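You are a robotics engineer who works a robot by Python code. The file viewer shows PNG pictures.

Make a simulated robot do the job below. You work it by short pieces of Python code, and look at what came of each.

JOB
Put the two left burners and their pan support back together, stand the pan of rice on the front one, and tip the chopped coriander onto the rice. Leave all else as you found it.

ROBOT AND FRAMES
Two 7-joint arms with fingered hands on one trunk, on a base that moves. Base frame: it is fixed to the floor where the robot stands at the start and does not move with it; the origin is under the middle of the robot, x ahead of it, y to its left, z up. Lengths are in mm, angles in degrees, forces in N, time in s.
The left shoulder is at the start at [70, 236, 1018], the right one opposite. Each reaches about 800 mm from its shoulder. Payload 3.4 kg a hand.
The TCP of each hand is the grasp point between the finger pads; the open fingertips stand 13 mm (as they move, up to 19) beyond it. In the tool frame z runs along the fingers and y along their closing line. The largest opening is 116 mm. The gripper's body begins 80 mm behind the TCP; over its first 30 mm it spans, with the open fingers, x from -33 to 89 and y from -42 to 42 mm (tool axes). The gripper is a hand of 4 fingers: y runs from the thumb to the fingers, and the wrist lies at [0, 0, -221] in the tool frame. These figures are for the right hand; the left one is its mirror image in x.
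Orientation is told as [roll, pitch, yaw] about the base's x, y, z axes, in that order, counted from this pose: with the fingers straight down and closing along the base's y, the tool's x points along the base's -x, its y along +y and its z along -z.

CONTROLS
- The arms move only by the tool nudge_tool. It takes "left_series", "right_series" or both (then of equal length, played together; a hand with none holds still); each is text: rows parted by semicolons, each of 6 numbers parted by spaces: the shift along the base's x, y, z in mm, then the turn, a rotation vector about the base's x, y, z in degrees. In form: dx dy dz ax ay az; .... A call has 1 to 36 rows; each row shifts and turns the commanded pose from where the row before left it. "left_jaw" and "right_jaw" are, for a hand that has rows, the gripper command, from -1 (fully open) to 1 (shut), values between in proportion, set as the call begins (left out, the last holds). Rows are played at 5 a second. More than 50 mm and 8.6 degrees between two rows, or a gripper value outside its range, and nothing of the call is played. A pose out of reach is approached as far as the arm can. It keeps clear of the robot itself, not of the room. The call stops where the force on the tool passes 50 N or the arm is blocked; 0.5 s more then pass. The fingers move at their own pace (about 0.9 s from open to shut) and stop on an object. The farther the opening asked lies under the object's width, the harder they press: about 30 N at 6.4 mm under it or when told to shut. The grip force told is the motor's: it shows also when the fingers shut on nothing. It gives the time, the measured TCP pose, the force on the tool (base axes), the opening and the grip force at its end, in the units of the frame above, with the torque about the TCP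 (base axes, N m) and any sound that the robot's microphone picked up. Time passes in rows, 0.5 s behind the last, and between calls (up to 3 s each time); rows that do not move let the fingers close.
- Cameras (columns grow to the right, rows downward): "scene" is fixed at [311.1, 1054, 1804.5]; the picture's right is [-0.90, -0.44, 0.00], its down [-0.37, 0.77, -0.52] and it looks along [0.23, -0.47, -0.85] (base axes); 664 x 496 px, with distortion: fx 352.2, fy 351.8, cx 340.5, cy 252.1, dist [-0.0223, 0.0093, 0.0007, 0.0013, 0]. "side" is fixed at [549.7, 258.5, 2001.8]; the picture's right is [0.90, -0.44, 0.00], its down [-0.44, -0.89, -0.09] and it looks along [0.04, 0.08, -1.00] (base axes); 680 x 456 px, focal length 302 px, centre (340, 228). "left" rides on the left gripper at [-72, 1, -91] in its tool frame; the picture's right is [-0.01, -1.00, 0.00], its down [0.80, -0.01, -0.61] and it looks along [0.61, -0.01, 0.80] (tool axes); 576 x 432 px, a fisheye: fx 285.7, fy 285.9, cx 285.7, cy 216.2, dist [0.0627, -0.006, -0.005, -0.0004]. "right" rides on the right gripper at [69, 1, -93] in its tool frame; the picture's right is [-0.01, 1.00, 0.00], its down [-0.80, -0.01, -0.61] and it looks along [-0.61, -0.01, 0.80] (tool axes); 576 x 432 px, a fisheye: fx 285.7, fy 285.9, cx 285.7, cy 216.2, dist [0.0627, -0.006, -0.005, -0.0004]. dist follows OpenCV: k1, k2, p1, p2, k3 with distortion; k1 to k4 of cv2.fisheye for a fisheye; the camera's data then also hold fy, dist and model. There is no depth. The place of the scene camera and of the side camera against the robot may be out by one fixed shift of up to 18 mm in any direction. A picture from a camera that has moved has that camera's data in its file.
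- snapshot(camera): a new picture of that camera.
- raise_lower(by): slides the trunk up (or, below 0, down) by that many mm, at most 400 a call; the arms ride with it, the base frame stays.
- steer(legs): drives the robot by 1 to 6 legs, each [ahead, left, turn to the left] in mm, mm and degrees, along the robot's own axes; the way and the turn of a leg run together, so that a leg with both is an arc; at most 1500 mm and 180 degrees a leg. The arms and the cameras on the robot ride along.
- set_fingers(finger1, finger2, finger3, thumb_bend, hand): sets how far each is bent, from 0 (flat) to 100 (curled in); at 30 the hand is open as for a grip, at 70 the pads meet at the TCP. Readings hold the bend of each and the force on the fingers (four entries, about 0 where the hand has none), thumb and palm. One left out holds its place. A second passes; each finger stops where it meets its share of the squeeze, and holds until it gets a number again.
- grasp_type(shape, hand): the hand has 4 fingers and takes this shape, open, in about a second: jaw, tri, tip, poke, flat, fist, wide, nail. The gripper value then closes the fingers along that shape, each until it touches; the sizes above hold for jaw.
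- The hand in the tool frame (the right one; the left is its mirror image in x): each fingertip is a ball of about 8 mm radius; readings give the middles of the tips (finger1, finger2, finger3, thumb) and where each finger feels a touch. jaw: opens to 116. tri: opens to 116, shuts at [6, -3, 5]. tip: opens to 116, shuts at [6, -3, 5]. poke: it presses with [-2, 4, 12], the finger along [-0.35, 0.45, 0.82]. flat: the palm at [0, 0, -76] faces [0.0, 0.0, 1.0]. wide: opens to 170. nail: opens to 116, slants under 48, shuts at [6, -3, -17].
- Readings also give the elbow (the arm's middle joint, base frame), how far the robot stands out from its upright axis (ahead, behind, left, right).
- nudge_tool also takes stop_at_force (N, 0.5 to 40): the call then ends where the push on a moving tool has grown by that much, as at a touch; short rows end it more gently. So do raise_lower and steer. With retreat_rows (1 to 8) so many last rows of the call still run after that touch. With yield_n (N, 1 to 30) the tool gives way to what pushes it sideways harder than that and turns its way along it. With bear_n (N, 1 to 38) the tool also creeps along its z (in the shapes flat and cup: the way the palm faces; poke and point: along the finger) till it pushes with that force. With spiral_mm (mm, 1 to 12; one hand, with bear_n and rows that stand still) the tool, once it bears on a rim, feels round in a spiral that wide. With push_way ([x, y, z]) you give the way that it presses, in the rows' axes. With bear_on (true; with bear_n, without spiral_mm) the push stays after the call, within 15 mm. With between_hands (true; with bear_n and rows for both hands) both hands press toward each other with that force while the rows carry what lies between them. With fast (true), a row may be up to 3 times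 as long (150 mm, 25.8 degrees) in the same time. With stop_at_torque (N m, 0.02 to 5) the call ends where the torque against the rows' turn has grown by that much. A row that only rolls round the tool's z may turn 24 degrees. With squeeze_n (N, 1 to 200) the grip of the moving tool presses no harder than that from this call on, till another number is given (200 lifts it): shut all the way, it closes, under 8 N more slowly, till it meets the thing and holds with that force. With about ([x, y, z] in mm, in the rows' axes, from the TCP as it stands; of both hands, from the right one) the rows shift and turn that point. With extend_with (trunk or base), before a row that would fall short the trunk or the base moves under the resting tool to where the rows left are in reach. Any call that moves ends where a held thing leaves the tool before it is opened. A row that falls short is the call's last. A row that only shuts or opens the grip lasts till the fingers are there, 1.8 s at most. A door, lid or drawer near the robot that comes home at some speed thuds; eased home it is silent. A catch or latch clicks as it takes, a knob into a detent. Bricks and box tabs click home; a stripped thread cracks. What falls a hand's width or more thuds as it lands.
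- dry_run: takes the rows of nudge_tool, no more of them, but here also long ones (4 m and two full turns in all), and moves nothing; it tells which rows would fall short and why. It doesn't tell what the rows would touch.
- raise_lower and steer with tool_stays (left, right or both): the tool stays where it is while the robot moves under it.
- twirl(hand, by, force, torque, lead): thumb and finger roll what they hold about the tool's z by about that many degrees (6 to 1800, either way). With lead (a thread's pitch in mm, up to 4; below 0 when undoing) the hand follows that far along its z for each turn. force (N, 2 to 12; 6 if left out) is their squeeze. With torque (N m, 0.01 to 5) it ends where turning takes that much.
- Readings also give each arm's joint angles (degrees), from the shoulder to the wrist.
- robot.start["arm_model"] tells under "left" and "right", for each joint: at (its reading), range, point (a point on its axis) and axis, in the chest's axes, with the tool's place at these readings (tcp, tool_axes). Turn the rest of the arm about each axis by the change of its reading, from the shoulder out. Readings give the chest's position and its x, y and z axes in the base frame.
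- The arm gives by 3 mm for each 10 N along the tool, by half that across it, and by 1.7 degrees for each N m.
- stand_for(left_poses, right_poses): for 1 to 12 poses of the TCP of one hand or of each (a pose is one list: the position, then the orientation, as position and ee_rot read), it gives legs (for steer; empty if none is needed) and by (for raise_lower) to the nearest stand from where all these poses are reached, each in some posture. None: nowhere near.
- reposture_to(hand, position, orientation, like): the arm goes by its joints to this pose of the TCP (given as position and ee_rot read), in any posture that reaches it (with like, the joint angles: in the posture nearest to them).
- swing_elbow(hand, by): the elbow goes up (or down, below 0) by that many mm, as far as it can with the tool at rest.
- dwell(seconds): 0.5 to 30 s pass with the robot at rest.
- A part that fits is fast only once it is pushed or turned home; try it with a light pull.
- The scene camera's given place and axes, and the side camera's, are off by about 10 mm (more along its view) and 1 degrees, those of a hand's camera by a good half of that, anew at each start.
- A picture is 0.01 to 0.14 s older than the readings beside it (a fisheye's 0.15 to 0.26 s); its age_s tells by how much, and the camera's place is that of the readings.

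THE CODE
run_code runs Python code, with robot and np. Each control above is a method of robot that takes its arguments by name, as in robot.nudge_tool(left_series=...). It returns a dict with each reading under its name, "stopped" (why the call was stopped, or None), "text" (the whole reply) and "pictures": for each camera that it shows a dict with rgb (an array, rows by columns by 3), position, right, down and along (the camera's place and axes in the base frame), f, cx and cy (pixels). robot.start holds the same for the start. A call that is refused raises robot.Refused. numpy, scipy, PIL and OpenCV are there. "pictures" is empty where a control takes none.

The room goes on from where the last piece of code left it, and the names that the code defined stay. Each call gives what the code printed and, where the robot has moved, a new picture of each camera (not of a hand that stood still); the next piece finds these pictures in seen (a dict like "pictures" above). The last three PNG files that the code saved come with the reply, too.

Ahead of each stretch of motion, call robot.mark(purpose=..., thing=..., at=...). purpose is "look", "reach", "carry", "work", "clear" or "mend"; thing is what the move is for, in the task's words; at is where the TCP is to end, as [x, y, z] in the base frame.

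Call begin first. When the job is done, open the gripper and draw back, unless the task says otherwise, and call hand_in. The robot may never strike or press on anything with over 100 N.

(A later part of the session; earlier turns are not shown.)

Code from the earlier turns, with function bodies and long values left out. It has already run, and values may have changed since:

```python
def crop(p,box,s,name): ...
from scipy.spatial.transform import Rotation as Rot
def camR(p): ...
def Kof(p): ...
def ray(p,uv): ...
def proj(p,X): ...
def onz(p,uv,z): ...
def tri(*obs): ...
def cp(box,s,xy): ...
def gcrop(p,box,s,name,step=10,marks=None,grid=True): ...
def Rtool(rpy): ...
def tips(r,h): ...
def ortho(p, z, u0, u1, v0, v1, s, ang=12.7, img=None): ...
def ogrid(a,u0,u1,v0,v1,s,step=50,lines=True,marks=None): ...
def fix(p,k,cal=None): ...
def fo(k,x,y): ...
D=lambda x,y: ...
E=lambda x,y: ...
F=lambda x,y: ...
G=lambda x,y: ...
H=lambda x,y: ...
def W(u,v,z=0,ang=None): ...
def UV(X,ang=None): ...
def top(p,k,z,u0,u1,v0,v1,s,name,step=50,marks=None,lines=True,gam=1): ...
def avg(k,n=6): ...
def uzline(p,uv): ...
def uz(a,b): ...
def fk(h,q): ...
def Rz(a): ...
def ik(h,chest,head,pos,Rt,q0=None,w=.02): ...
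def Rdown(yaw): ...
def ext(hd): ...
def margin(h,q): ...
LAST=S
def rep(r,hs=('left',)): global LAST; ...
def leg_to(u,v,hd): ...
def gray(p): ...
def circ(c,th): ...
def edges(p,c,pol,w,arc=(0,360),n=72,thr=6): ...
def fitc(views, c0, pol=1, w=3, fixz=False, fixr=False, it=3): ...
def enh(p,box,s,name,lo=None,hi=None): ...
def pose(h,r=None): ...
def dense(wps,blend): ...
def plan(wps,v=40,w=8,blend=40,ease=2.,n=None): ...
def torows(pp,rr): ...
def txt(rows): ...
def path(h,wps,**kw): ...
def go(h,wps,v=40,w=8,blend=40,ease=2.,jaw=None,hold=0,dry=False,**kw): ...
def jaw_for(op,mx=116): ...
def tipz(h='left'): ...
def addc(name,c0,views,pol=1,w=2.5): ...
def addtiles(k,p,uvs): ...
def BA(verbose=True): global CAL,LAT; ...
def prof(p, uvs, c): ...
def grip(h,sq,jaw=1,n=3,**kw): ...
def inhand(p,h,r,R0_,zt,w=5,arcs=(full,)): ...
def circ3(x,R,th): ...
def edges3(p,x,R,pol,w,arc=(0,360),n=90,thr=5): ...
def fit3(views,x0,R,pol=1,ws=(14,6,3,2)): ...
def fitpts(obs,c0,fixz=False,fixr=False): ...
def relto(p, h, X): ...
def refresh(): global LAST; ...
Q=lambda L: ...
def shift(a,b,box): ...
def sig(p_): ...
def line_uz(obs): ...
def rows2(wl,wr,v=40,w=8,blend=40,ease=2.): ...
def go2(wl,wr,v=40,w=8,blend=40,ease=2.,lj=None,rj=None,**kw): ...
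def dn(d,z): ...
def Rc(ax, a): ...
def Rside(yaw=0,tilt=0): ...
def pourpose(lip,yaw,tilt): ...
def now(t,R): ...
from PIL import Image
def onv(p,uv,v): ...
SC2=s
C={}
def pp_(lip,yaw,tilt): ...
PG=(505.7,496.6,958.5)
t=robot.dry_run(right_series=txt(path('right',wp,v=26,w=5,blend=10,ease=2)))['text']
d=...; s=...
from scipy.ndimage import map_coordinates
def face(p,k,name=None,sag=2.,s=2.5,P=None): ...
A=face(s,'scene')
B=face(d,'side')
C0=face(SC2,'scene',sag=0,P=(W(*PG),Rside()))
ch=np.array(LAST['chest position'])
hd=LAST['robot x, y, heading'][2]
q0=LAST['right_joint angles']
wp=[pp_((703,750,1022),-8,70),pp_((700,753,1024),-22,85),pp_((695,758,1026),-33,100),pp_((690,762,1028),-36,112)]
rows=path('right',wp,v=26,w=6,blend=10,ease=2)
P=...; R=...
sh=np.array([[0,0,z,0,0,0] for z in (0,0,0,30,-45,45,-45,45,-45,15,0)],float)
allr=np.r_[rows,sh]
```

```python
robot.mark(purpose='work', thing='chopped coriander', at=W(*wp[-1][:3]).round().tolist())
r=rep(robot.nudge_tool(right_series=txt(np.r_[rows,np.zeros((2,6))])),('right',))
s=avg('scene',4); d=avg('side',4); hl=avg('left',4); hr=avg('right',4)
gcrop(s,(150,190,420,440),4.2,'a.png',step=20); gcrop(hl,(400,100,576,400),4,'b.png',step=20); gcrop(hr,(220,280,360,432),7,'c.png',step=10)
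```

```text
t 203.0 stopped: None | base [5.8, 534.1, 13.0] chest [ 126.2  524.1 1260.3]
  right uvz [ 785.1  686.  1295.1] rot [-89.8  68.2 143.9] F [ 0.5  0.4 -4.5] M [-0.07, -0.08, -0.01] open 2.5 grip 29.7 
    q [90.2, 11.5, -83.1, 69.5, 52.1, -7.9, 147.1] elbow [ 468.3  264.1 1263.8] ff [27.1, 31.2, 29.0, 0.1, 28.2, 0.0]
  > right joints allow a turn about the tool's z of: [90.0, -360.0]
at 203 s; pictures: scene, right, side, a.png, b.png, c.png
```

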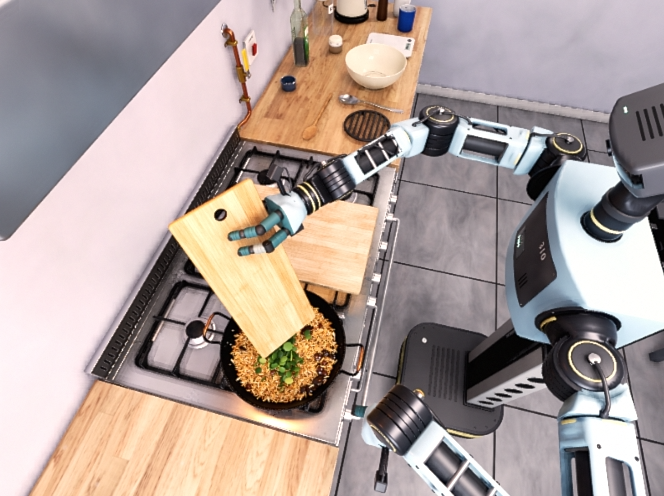

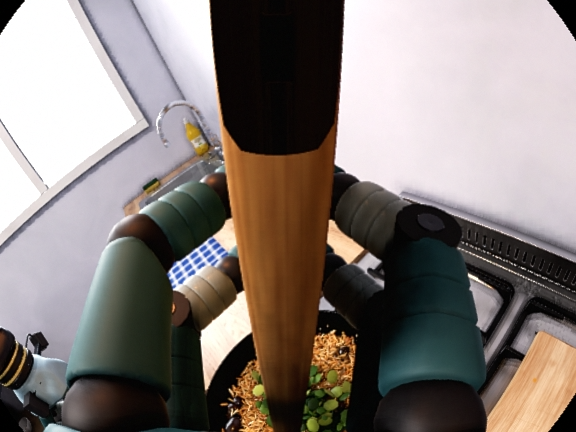

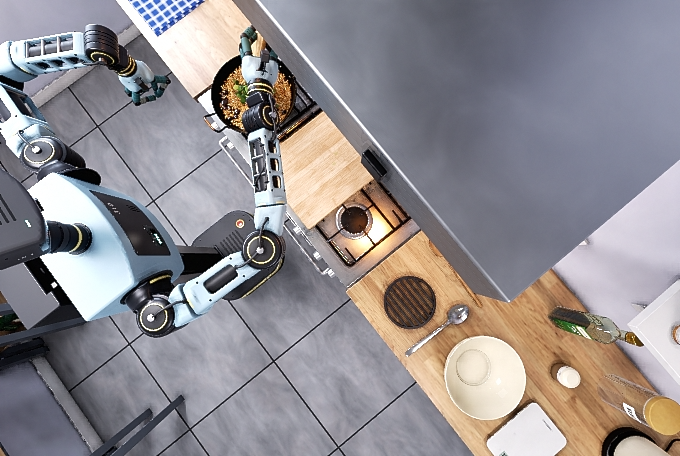

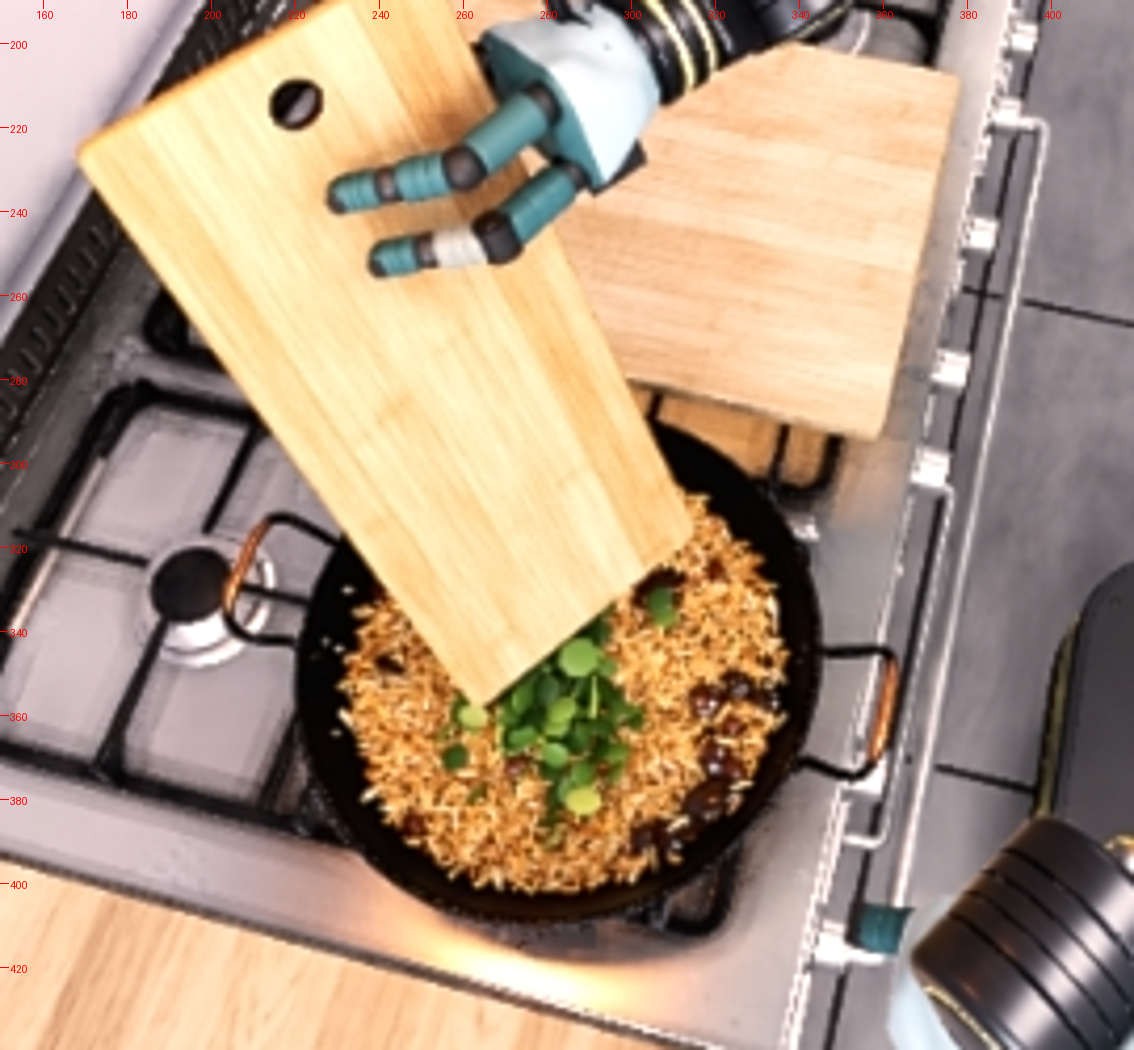

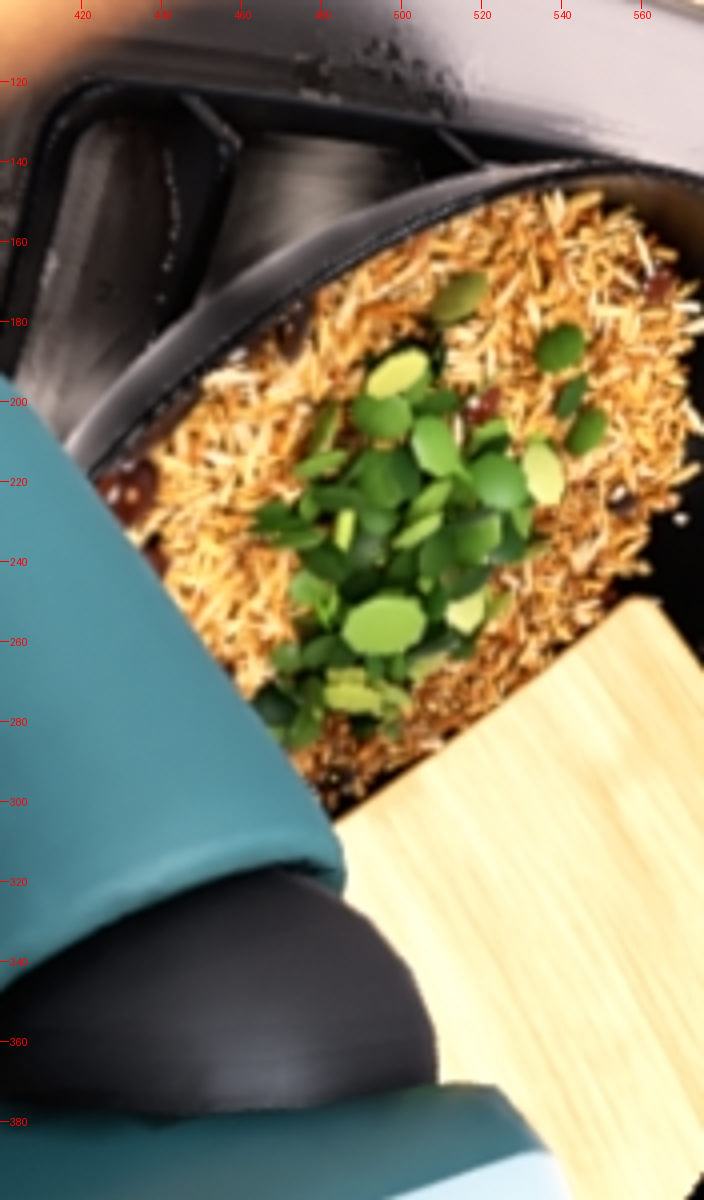

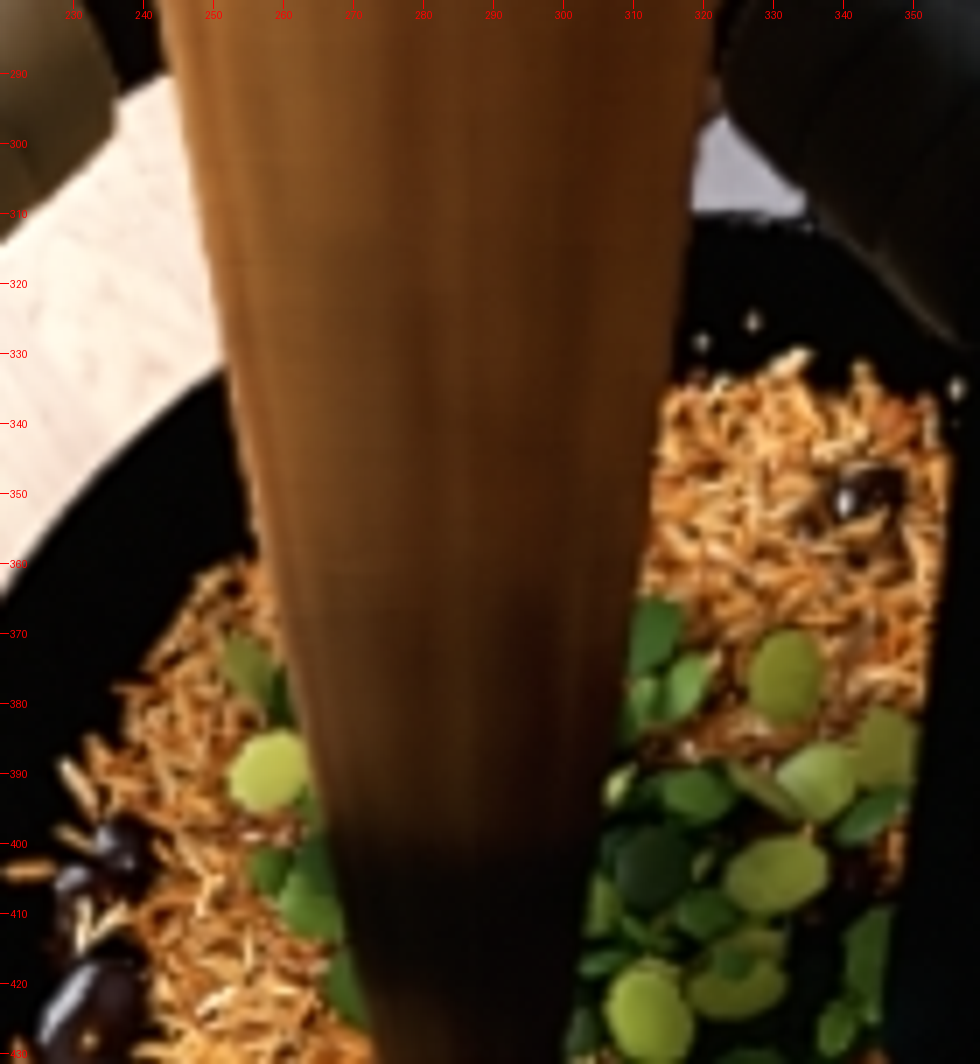

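```python
sh=np.array([[0,0,z,0,0,0] for z in (25,45,-85,85,-85,85,-85,15,0)],float)
t=robot.dry_run(right_series=txt(sh))['text']; print(t)
hl0=hl; hr0=hr; s0=s
if 'fall short' not in t:
    r=rep(robot.nudge_tool(right_series=txt(sh),fast=True),('right',))
    s=avg('scene',4); d=avg('side',4); hl=avg('left',4); hr=avg('right',4)
    gcrop(s,(150,190,420,440),4.2,'a.png',step=20); gcrop(hl,(400,100,576,400),4,'b.png',step=20); gcrop(hr,(220,280,360,432),7,'c.png',step=10)
```

```text
every row is in reach
right fingertips at the last pose, as now bent (base frame): [[636.0, 835.0, 1309.0], [624.0, 841.0, 1274.0], [608.0, 846.0, 1280.0], [621.0, 842.0, 1316.0]]
t 205.9 stopped: None | base [5.8, 534.1, 13.0] chest [ 126.4  524.7 1256. ]
  right uvz [ 783.7  683.3 1294.2] rot [-89.9  68.1 144.2] F [ 0.3  0.3 -2.8] M [-0.05, -0.08, 0.02] open 2.6 grip 29.8 
    q [87.8, 12.2, -79.5, 71.0, 55.7, -9.9, 140.3] elbow [ 467.6  259.3 1250.7] ff [27.3, 31.3, 28.7, 0.0, 28.8, 0.1]
  > right joints allow a turn about the tool's z of: [90.0, -360.0]
at 206 s; pictures: scene, right, side, a.png, b.png, c.png
```

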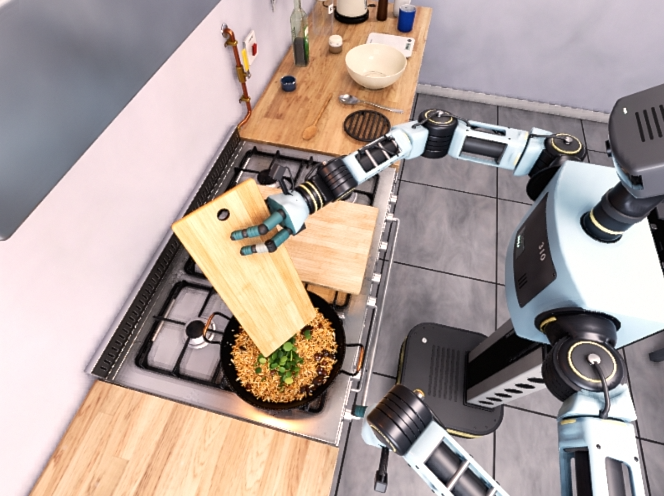

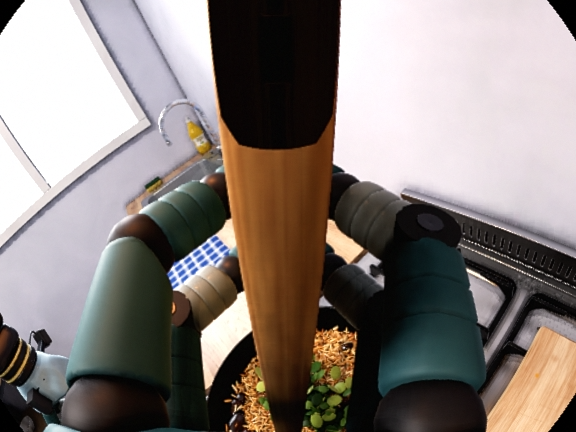

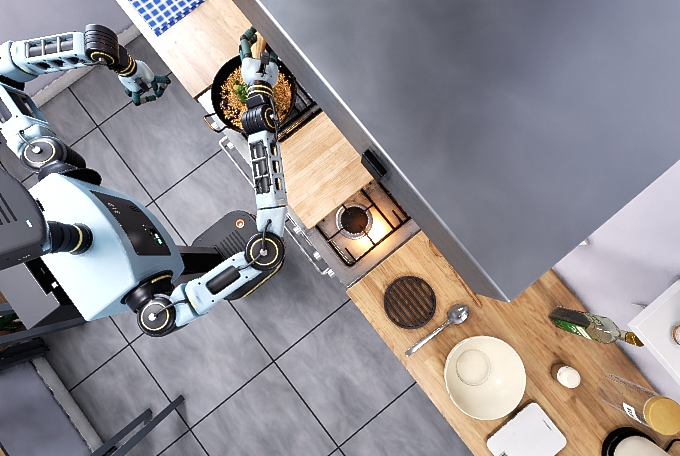

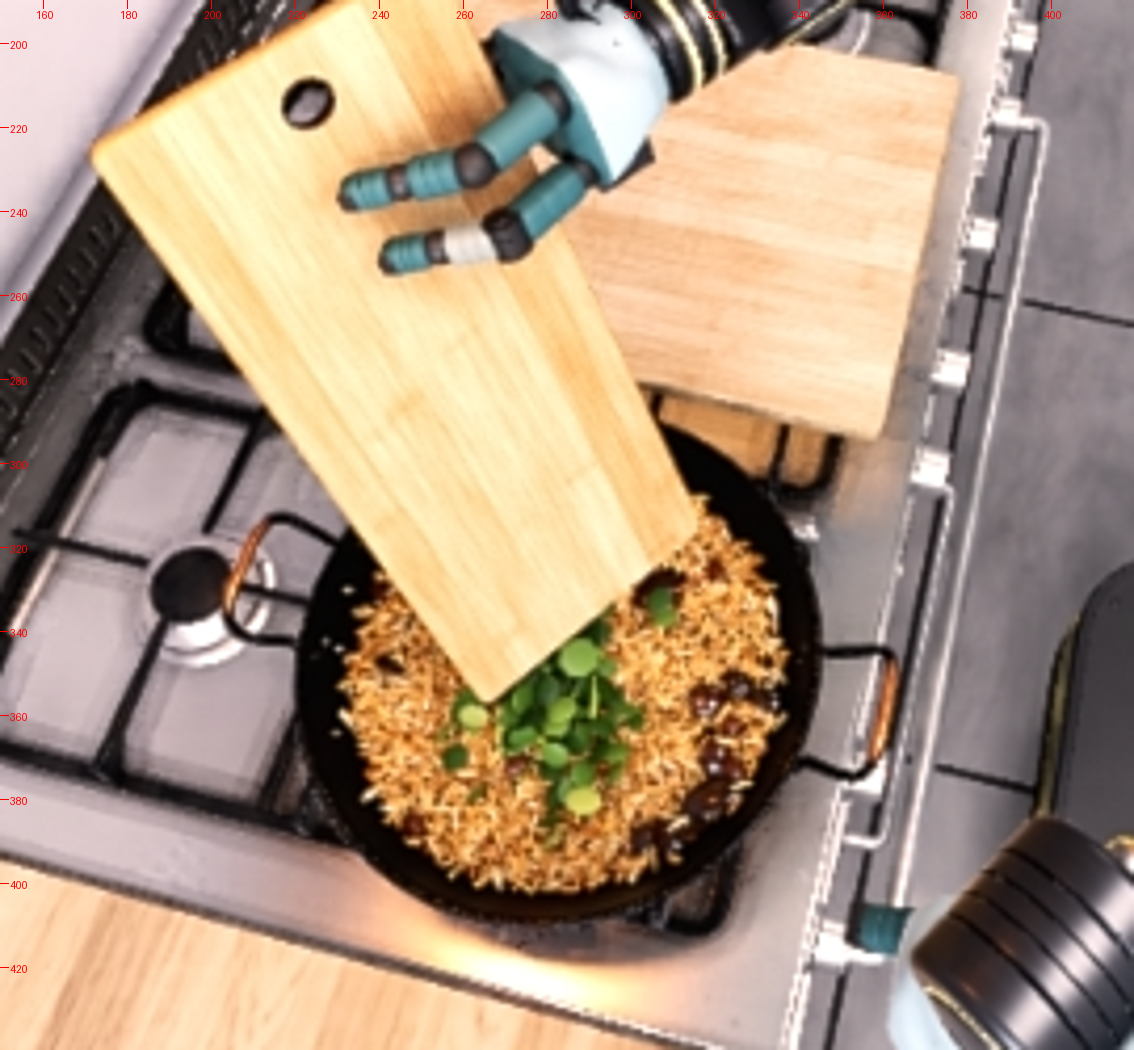

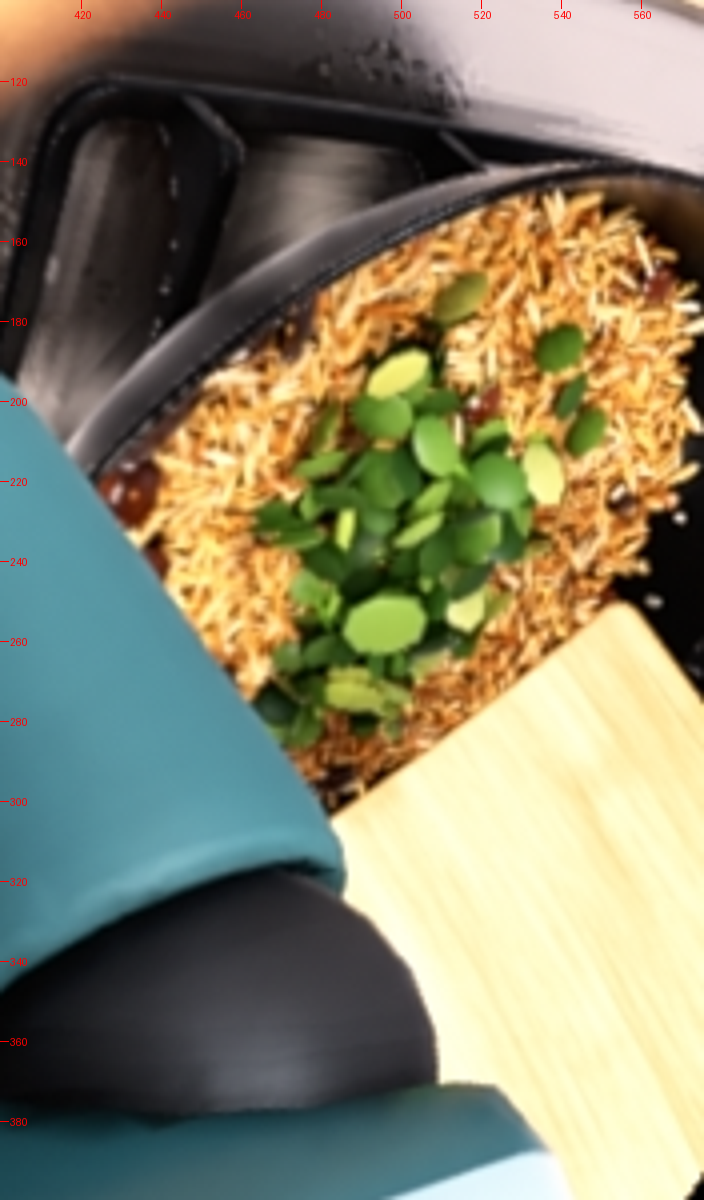

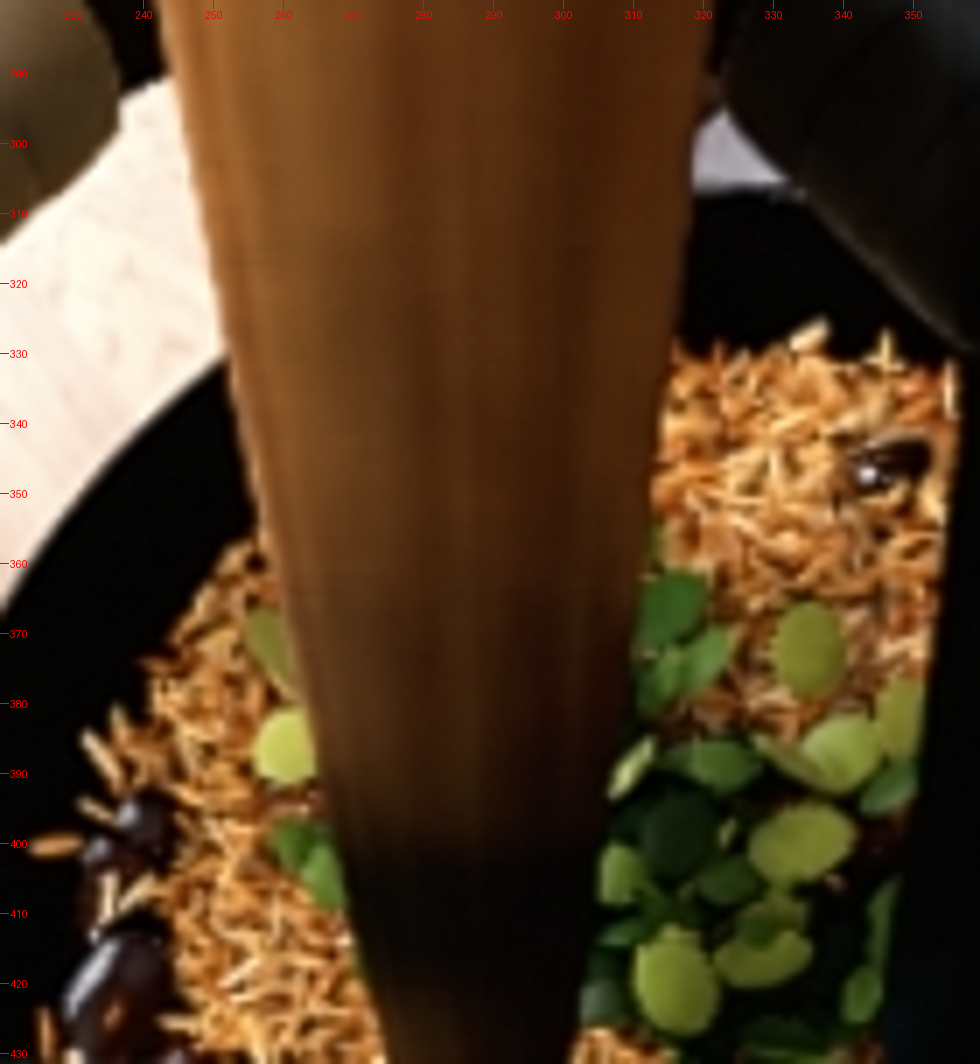

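```python
wp=[pp_((695,758,1026),-30,100),pp_((700,753,1024),-17,85),pp_((703,750,1022),-3,70),pp_((705,748,1020),8,55)]
t=robot.dry_run(right_series=txt(path('right',wp,v=32,w=7,blend=10,ease=2)))['text']; print(t)
if 'fall short' not in t:
    robot.mark(purpose='carry', thing='herb board', at=W(*PG).round().tolist())
    r=go('right',wp,v=32,w=7,blend=10,ease=2)
    s=avg('scene',4); d=avg('side',4)
    gcrop(s,(180,230,450,450),4.4,'a.png',step=20)
    Image.fromarray(np.r_[A,face(s,'scene'),face(d,'side')]).save('b.png')
```

```text
every row is in reach
right fingertips at the last pose, as now bent (base frame): [[381.0, 826.0, 1292.0], [401.0, 835.0, 1261.0], [389.0, 828.0, 1251.0], [368.0, 822.0, 1282.0]]
t 209.2 stopped: None | base [5.8, 534.1, 13.0] chest [ 126.2  524.8 1258. ]
  right uvz [ 550.7  721.2 1269.6] rot [90.5 55.4  8.4] F [ 0.8 -0.2 -2.7] M [-0.06, 0.18, 0.0] open 2.4 grip 29.7 
    q [107.3, 18.7, -108.0, 93.2, 39.7, 30.0, 118.5] elbow [ 452.7  224.3 1326.8] ff [29.5, 28.2, 33.3, 0.0, 26.2, 0.0]
  > right joints allow a turn about the tool's z of: [70.0, -360.0]
at 209 s; pictures: scene, right, side, a.png, b.png
```

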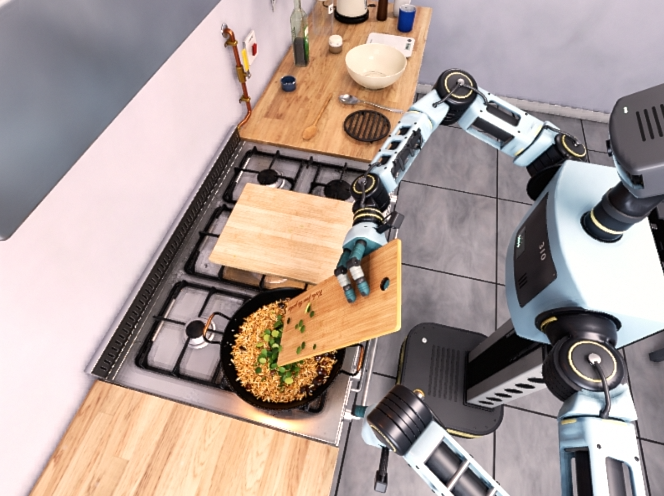

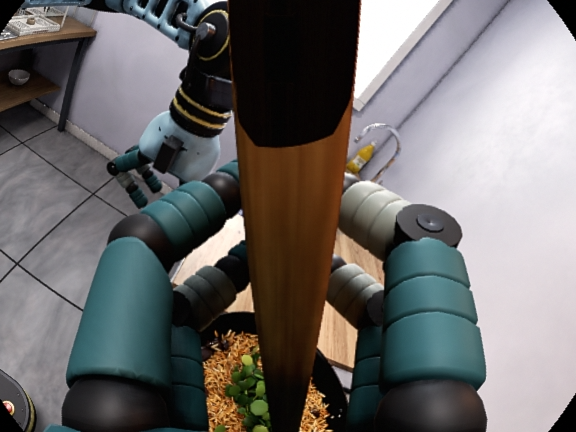

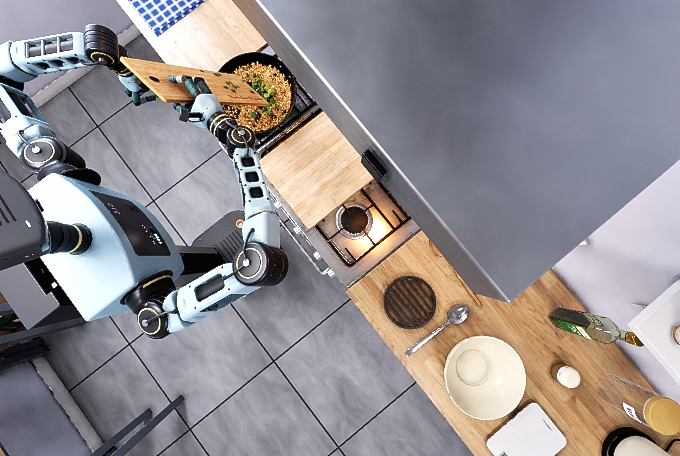

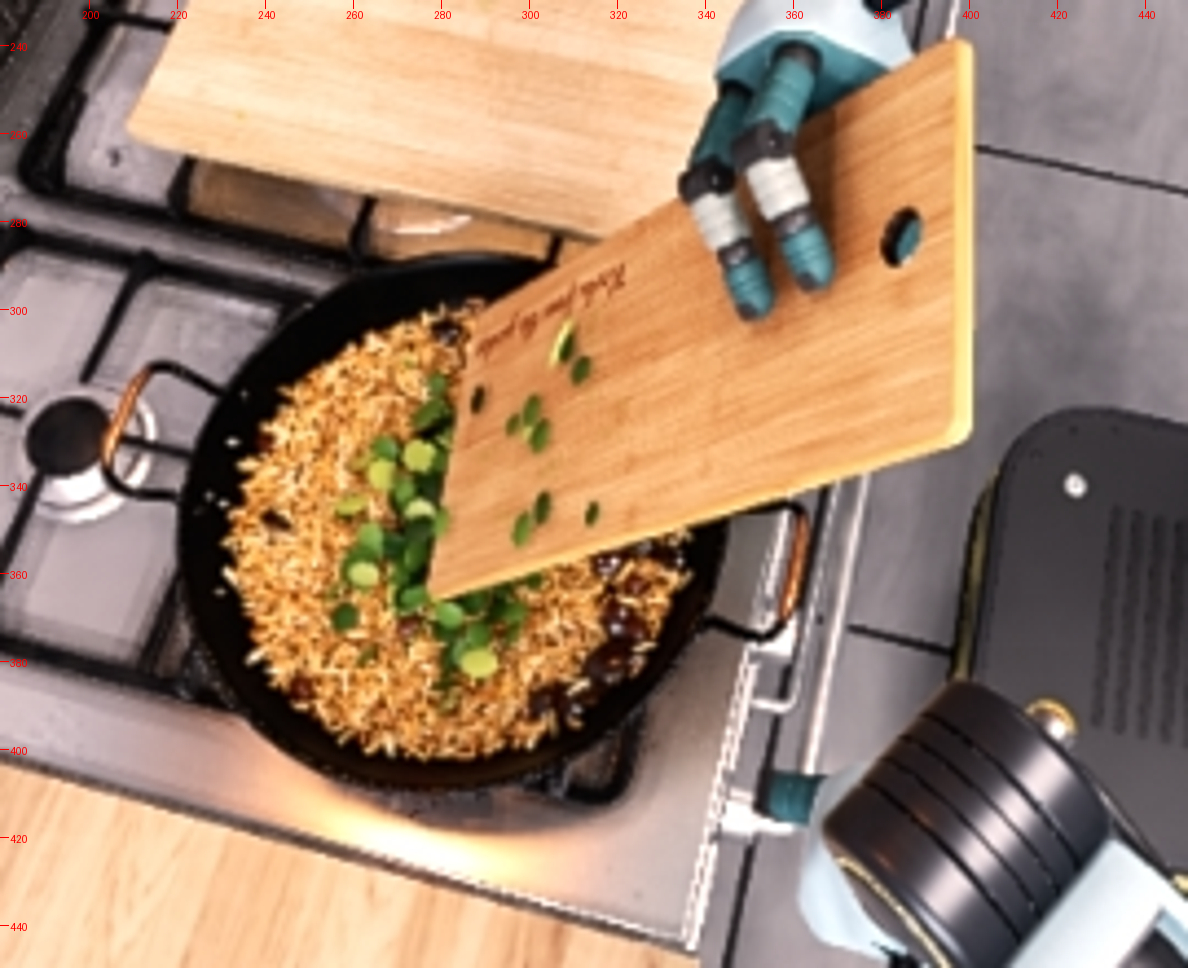

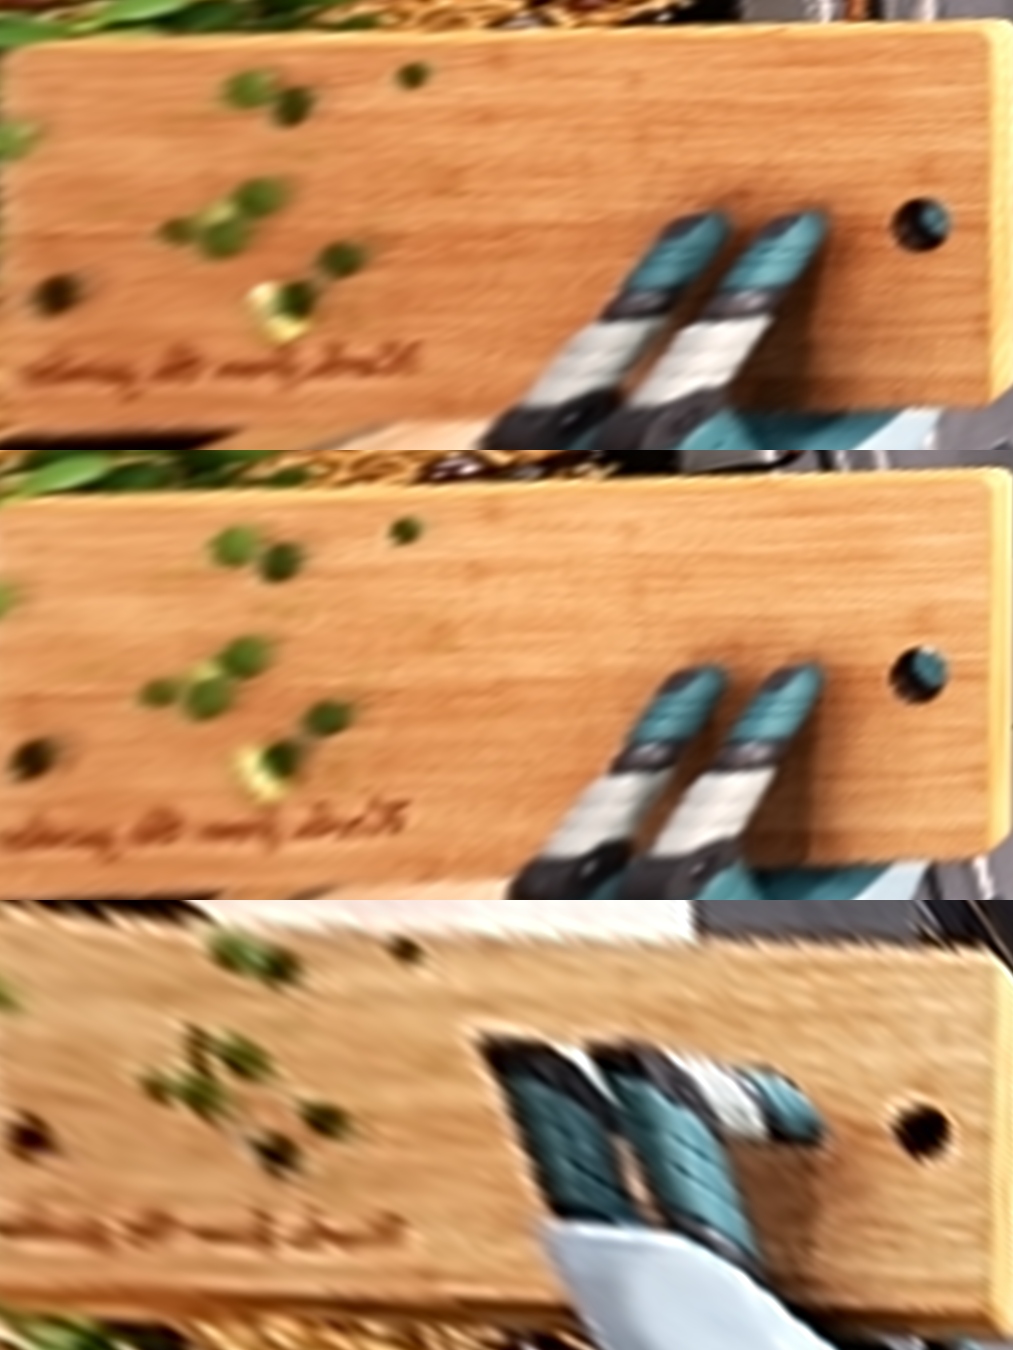

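```python
bs=(265,230,415,375); bd=(110,45,280,125)
gcrop(s,bs,7,'a.png'); gcrop(d,bd,8,'b.png')
S55=s; D55=d; P55=pose('right')
```

```text
at 209 s; pictures: a.png, b.png
```

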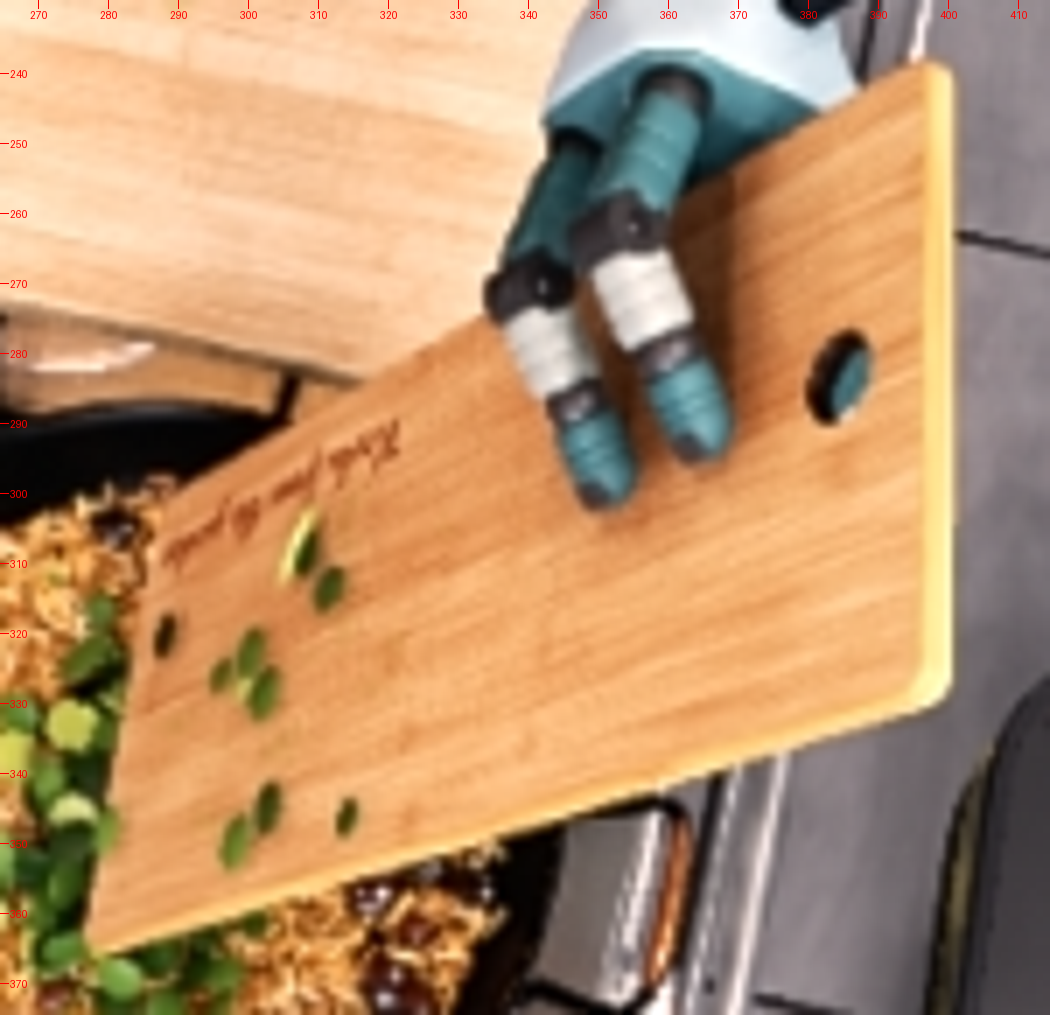

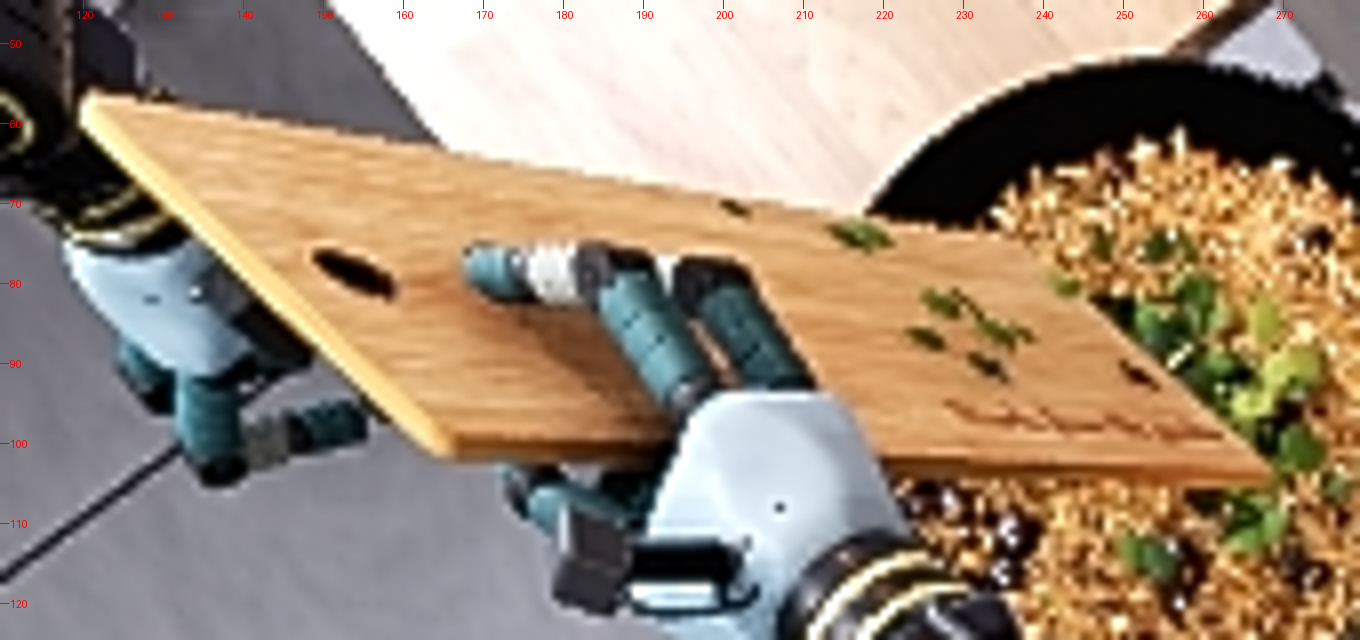

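```python
ps=fix(s,'scene'); pd=fix(d,'side')
pairs={'L1':((346,817),(735,207)),'L2':((267,806),(850,234)),'L3':((235,840),(872,238)),'L4':((104,828),(1066,287)),'M1':((261,692),(942,302)),'M2':((249,652),(997,333)),'M4':((221,675),(1019,332)),'R1':((328,587),(926,339)),'R2':((307,552),(985,365)),'R4':((165,635),(1136,375)),
'hole':((840,377),(354,274)),'nearL':((920,700),(93,92)),'nearR':((926,58),(461,436)),'farL':((87,942),(1012,237)),'farR':((163,505),(1283,466))}
pt,Rt=pose('right'); F={}
for k,(x,y) in pairs.items():
    X,e=tri((ps,cp(bs,7,x)),(pd,cp(bd,8,y))); F[k]=Rt.T@(X-pt); print(k,UV(X),e.round(1),F[k].round(1))
Q=np.array(list(F.values())); co=np.linalg.lstsq(np.c_[np.ones(len(Q)),Q[:,0],Q[:,2]],Q[:,1],rcond=None)[0]
print(co[0],np.degrees(co[1:]),(Q[:,1]-np.c_[np.ones(len(Q)),Q[:,0],Q[:,2]]@co).round(1))
```

```text
L1 [ 620.1  798.1 1163.1] [0.1 0.1] [-133.     4.7   66. ]
L2 [ 647.6  790.8 1128. ] [0.4 0.4] [-176.8    6.3   54.8]
L3 [ 655.3  797.7 1110.7] [0.8 0.8] [-195.9    3.6   60.5]
L4 [ 709.2  785.7 1038. ] [0.6 0.6] [-285.     5.    40.7]
M1 [ 660.   755.9 1117. ] [0.3 0.3] [-189.9    6.3   18.4]
M2 [ 669.4  741.1 1105.2] [0. 0.] [-203.7    5.7    2.4]
M4 [ 677.8  745.6 1091.5] [0.4 0.4] [-220.     5.2    5.7]
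R1 [ 645.4  729.4 1143.2] [0.5 0.5] [-157.9    6.4   -5.6]
R2 [ 656.7  716.  1131.3] [0.2 0.2] [-173.     7.3  -20.5]
R4 [ 706.5  725.8 1055.9] [0.2 0.2] [-263.8    6.2  -18.1]
hole [ 519.2  721.  1323.6] [0.4 0.4] [62.1  5.   4.4]
nearL [ 493.6  796.6 1340.4] [1. 1.] [84.1  2.  83. ]
nearR [ 516.   646.1 1343.5] [1.2 1.2] [ 86.5   5.3 -69.2]
farL [ 704.6  819.9 1033.7] [0. 0.] [-288.8    2.6   75.2]
farR [ 730.4  672.7 1029.4] [2.5 2.5] [-294.6    4.7  -74.2]
4.963086635863122 [-0.1 -0.9] [ 0.5  1.8 -0.9 -0.   1.2  0.3 -0.2  0.9  1.6  0.4  0.2 -1.4 -0.6 -1.8 -2.1]
at 209 s; pictures: none, as the robot has not moved
```

```python
LIP=np.array([-292,0,1.])
YS,TS=22,35
xR,RR=pourpose((710,756,1024),YS,TS); PR=W(*xR); print(xR)
RL=Rdown(YS)
def ltcp(x,y,z,P=None):  # left TCP for the middle of its two near fingertip balls at (x,y,z) of the right tool frame
    p_,R_=P or (PR,RR); return UV(p_+R_@np.array([x,y,z])-RL@np.array([19,0,5.]))
ch=np.array(LAST['chest position']); hd=LAST['robot x, y, heading'][2]
for x,y,z in ((-112,40,54),(-300,5,54),(-140,13,7),(-140,13,-17),(-300,5,-17)):
    t=ltcp(x,y,z); q,e1,e2,pts=ik('left',ch,hd,W(*t),RL,LAST['left_joint angles']); print(t.round(0),q.round(0),round(e1,1),UV(pts[3]).round(0))
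hv=ltcp(-112,40,54)
wl=[(585,900,1150,55),(*hv,YS)]
wr=[(*xR,RR)]
a,b_=rows2(wl,wr,v=30,w=7,blend=60,ease=2)
print(len(a)); print(robot.dry_run(left_series=txt(a),right_series=txt(b_))['text'])
Pl,Rl_=pose('left'); P,R=pose('right')
for ra,rb in zip(a,b_):
    Pl=Pl+ra[:3]; P=P+rb[:3]; R=Rot.from_rotvec(np.radians(rb[3:])).as_matrix()@R
    print(UV(Pl).round(0),'in board frame: tcp',(R.T@(Pl-P)).round(0),'wrist',(R.T@(Pl+[0,0,221]-P)).round(0))
```

```text
[ 488.6  665.5 1191.5]
[ 592.  766. 1165.] [ 92.  51. -70.  98. -85. 111. -20.] 0.0 [ 383.  958. 1276.]
[ 716.  816. 1029.] [ 84.  37. -81.  60. -97.  93. -46.] 0.0 [ 425.  904. 1239.]
[ 617.  725. 1127.] [ 90.  43. -74.  94. -89. 106. -18.] 0.0 [ 408.  931. 1266.]
[ 626.  703. 1127.] [ 90.  39. -75.  90. -89. 105. -17.] 0.0 [ 420.  913. 1268.]
[ 743.  750. 1029.] [ 86.  23. -82.  47. -97.  92. -45.] 0.0 [ 453.  843. 1243.]
12
every row is in reach
left fingertips at the last pose, as now bent (base frame): [[422.0, 897.0, 1186.0], [391.0, 876.0, 1186.0], [405.0, 855.0, 1186.0], [415.0, 876.0, 1159.0]]
right fingertips at the last pose, as now bent (base frame): [[326.0, 753.0, 1211.0], [352.0, 771.0, 1190.0], [344.0, 765.0, 1176.0], [317.0, 749.0, 1197.0]]
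[ 470.  900. 1075.] in board frame: tcp [-129. -154.  189.] wrist [ 52. -27. 190.]
[ 488.  900. 1086.] in board frame: tcp [-127. -126.  190.] wrist [ 51.   5. 192.]
[ 511.  900. 1102.] in board frame: tcp [-126.  -89.  190.] wrist [ 46.  49. 192.]
[ 535.  900. 1117.] in board frame: tcp [-128.  -52.  189.] wrist [ 39.  92. 192.]
[ 556.  897. 1131.] in board frame: tcp [-132.  -19.  184.] wrist [ 30. 131. 187.]
[ 571.  887. 1142.] in board frame: tcp [-135.    7.  173.] wrist [ 22. 163. 176.]
[ 582.  871. 1150.] in board frame: tcp [-137.   26.  155.] wrist [ 14. 187. 158.]
[ 588.  848. 1156.] in board frame: tcp [-136.   38.  133.] wrist [  9. 204. 135.]
[ 589.  821. 1159.] in board frame: tcp [-133.   44.  107.] wrist [  7. 216. 108.]
[ 591.  793. 1162.] in board frame: tcp [-129.   50.   80.] wrist [  4. 226.  81.]
[ 592.  773. 1164.] in board frame: tcp [-126.   54.   61.] wrist [  3. 234.  61.]
[ 592.  766. 1165.] in board frame: tcp [-125.   55.   54.] wrist [  2. 236.  54.]
at 209 s; pictures: scene, side
```

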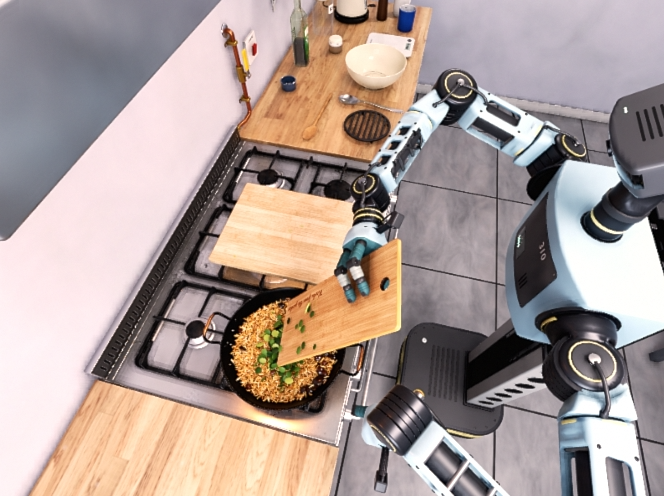

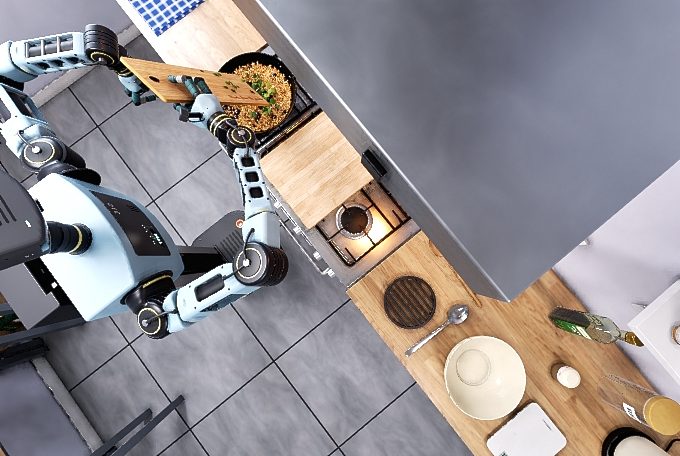

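```python
robot.mark(purpose='reach', thing='coriander clinging to the board', at=W(*hv).round().tolist())
rep(robot.grasp_type(shape='jaw',hand='left'))
r=rep(robot.nudge_tool(left_series=txt(a),right_series=txt(b_),left_jaw=jaw_for(1.5)),('left','right'))
print(r['left_fingertips'])
s=avg('scene',4); d=avg('side',4); hl=avg('left',4)
gcrop(d,(130,30,300,170),7,'a.png'); gcrop(hl,(130,0,450,330),3.4,'b.png',step=20)
```

```text
t 210.1 stopped: None | base [5.8, 534.1, 13.0] chest [ 126.3  524.9 1258. ]
  left uvz [ 464.2  900.1 1071. ] rot [ 0.2  0.1 89.8] F [0.5 0.3 0.4] M [-0.03, 0.01, -0.01] open 115.1 grip 0.1 
    q [75.7, 95.6, -69.1, 127.6, -84.8, 94.4, 31.7] elbow [ 190.8 1033.6 1267.5] ff [0.1, 0.1, 0.0, 0.1, 0.0, 0.1]
t 214.2 stopped: None | base [5.8, 534.1, 13.0] chest [ 127.5  523.6 1275.9]
  left uvz [ 591.   765.8 1163.2] rot [ 0.1  0.3 22.1] F [ 1.1 -0.3 -1.2] M [0.01, 0.03, -0.02] open 6.6 grip 0.1 
    q [92.0, 52.5, -72.8, 100.6, -85.0, 108.3, -19.3] elbow [ 375.1  959.1 1288.5] ff [0.0, 0.0, 0.0, 0.1, 0.1, 0.1]
  right uvz [ 490.   665.  1191.7] rot [89.7 34.8 21.7] F [-0.8  0.5 -3.6] M [-0.14, 0.27, 0.01] open 2.8 grip 30.1 
    q [96.1, 26.1, -111.0, 99.1, 23.6, 43.2, 96.7] elbow [ 455.3  194.4 1292.2] ff [30.3, 26.5, 33.5, 0.0, 25.9, 0.1]
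  > left joints allow a turn about the tool's z of: [150.0, -190.0]
  > right joints allow a turn about the tool's z of: [100.0, -330.0]
[[-19.0, 19.4, 5.5], [19.4, 20.7, 4.8], [19.2, -17.8, 5.6], [-19.7, -6.1, 4.6]]
at 214 s; pictures: scene, right, left, side, a.png, b.png
```

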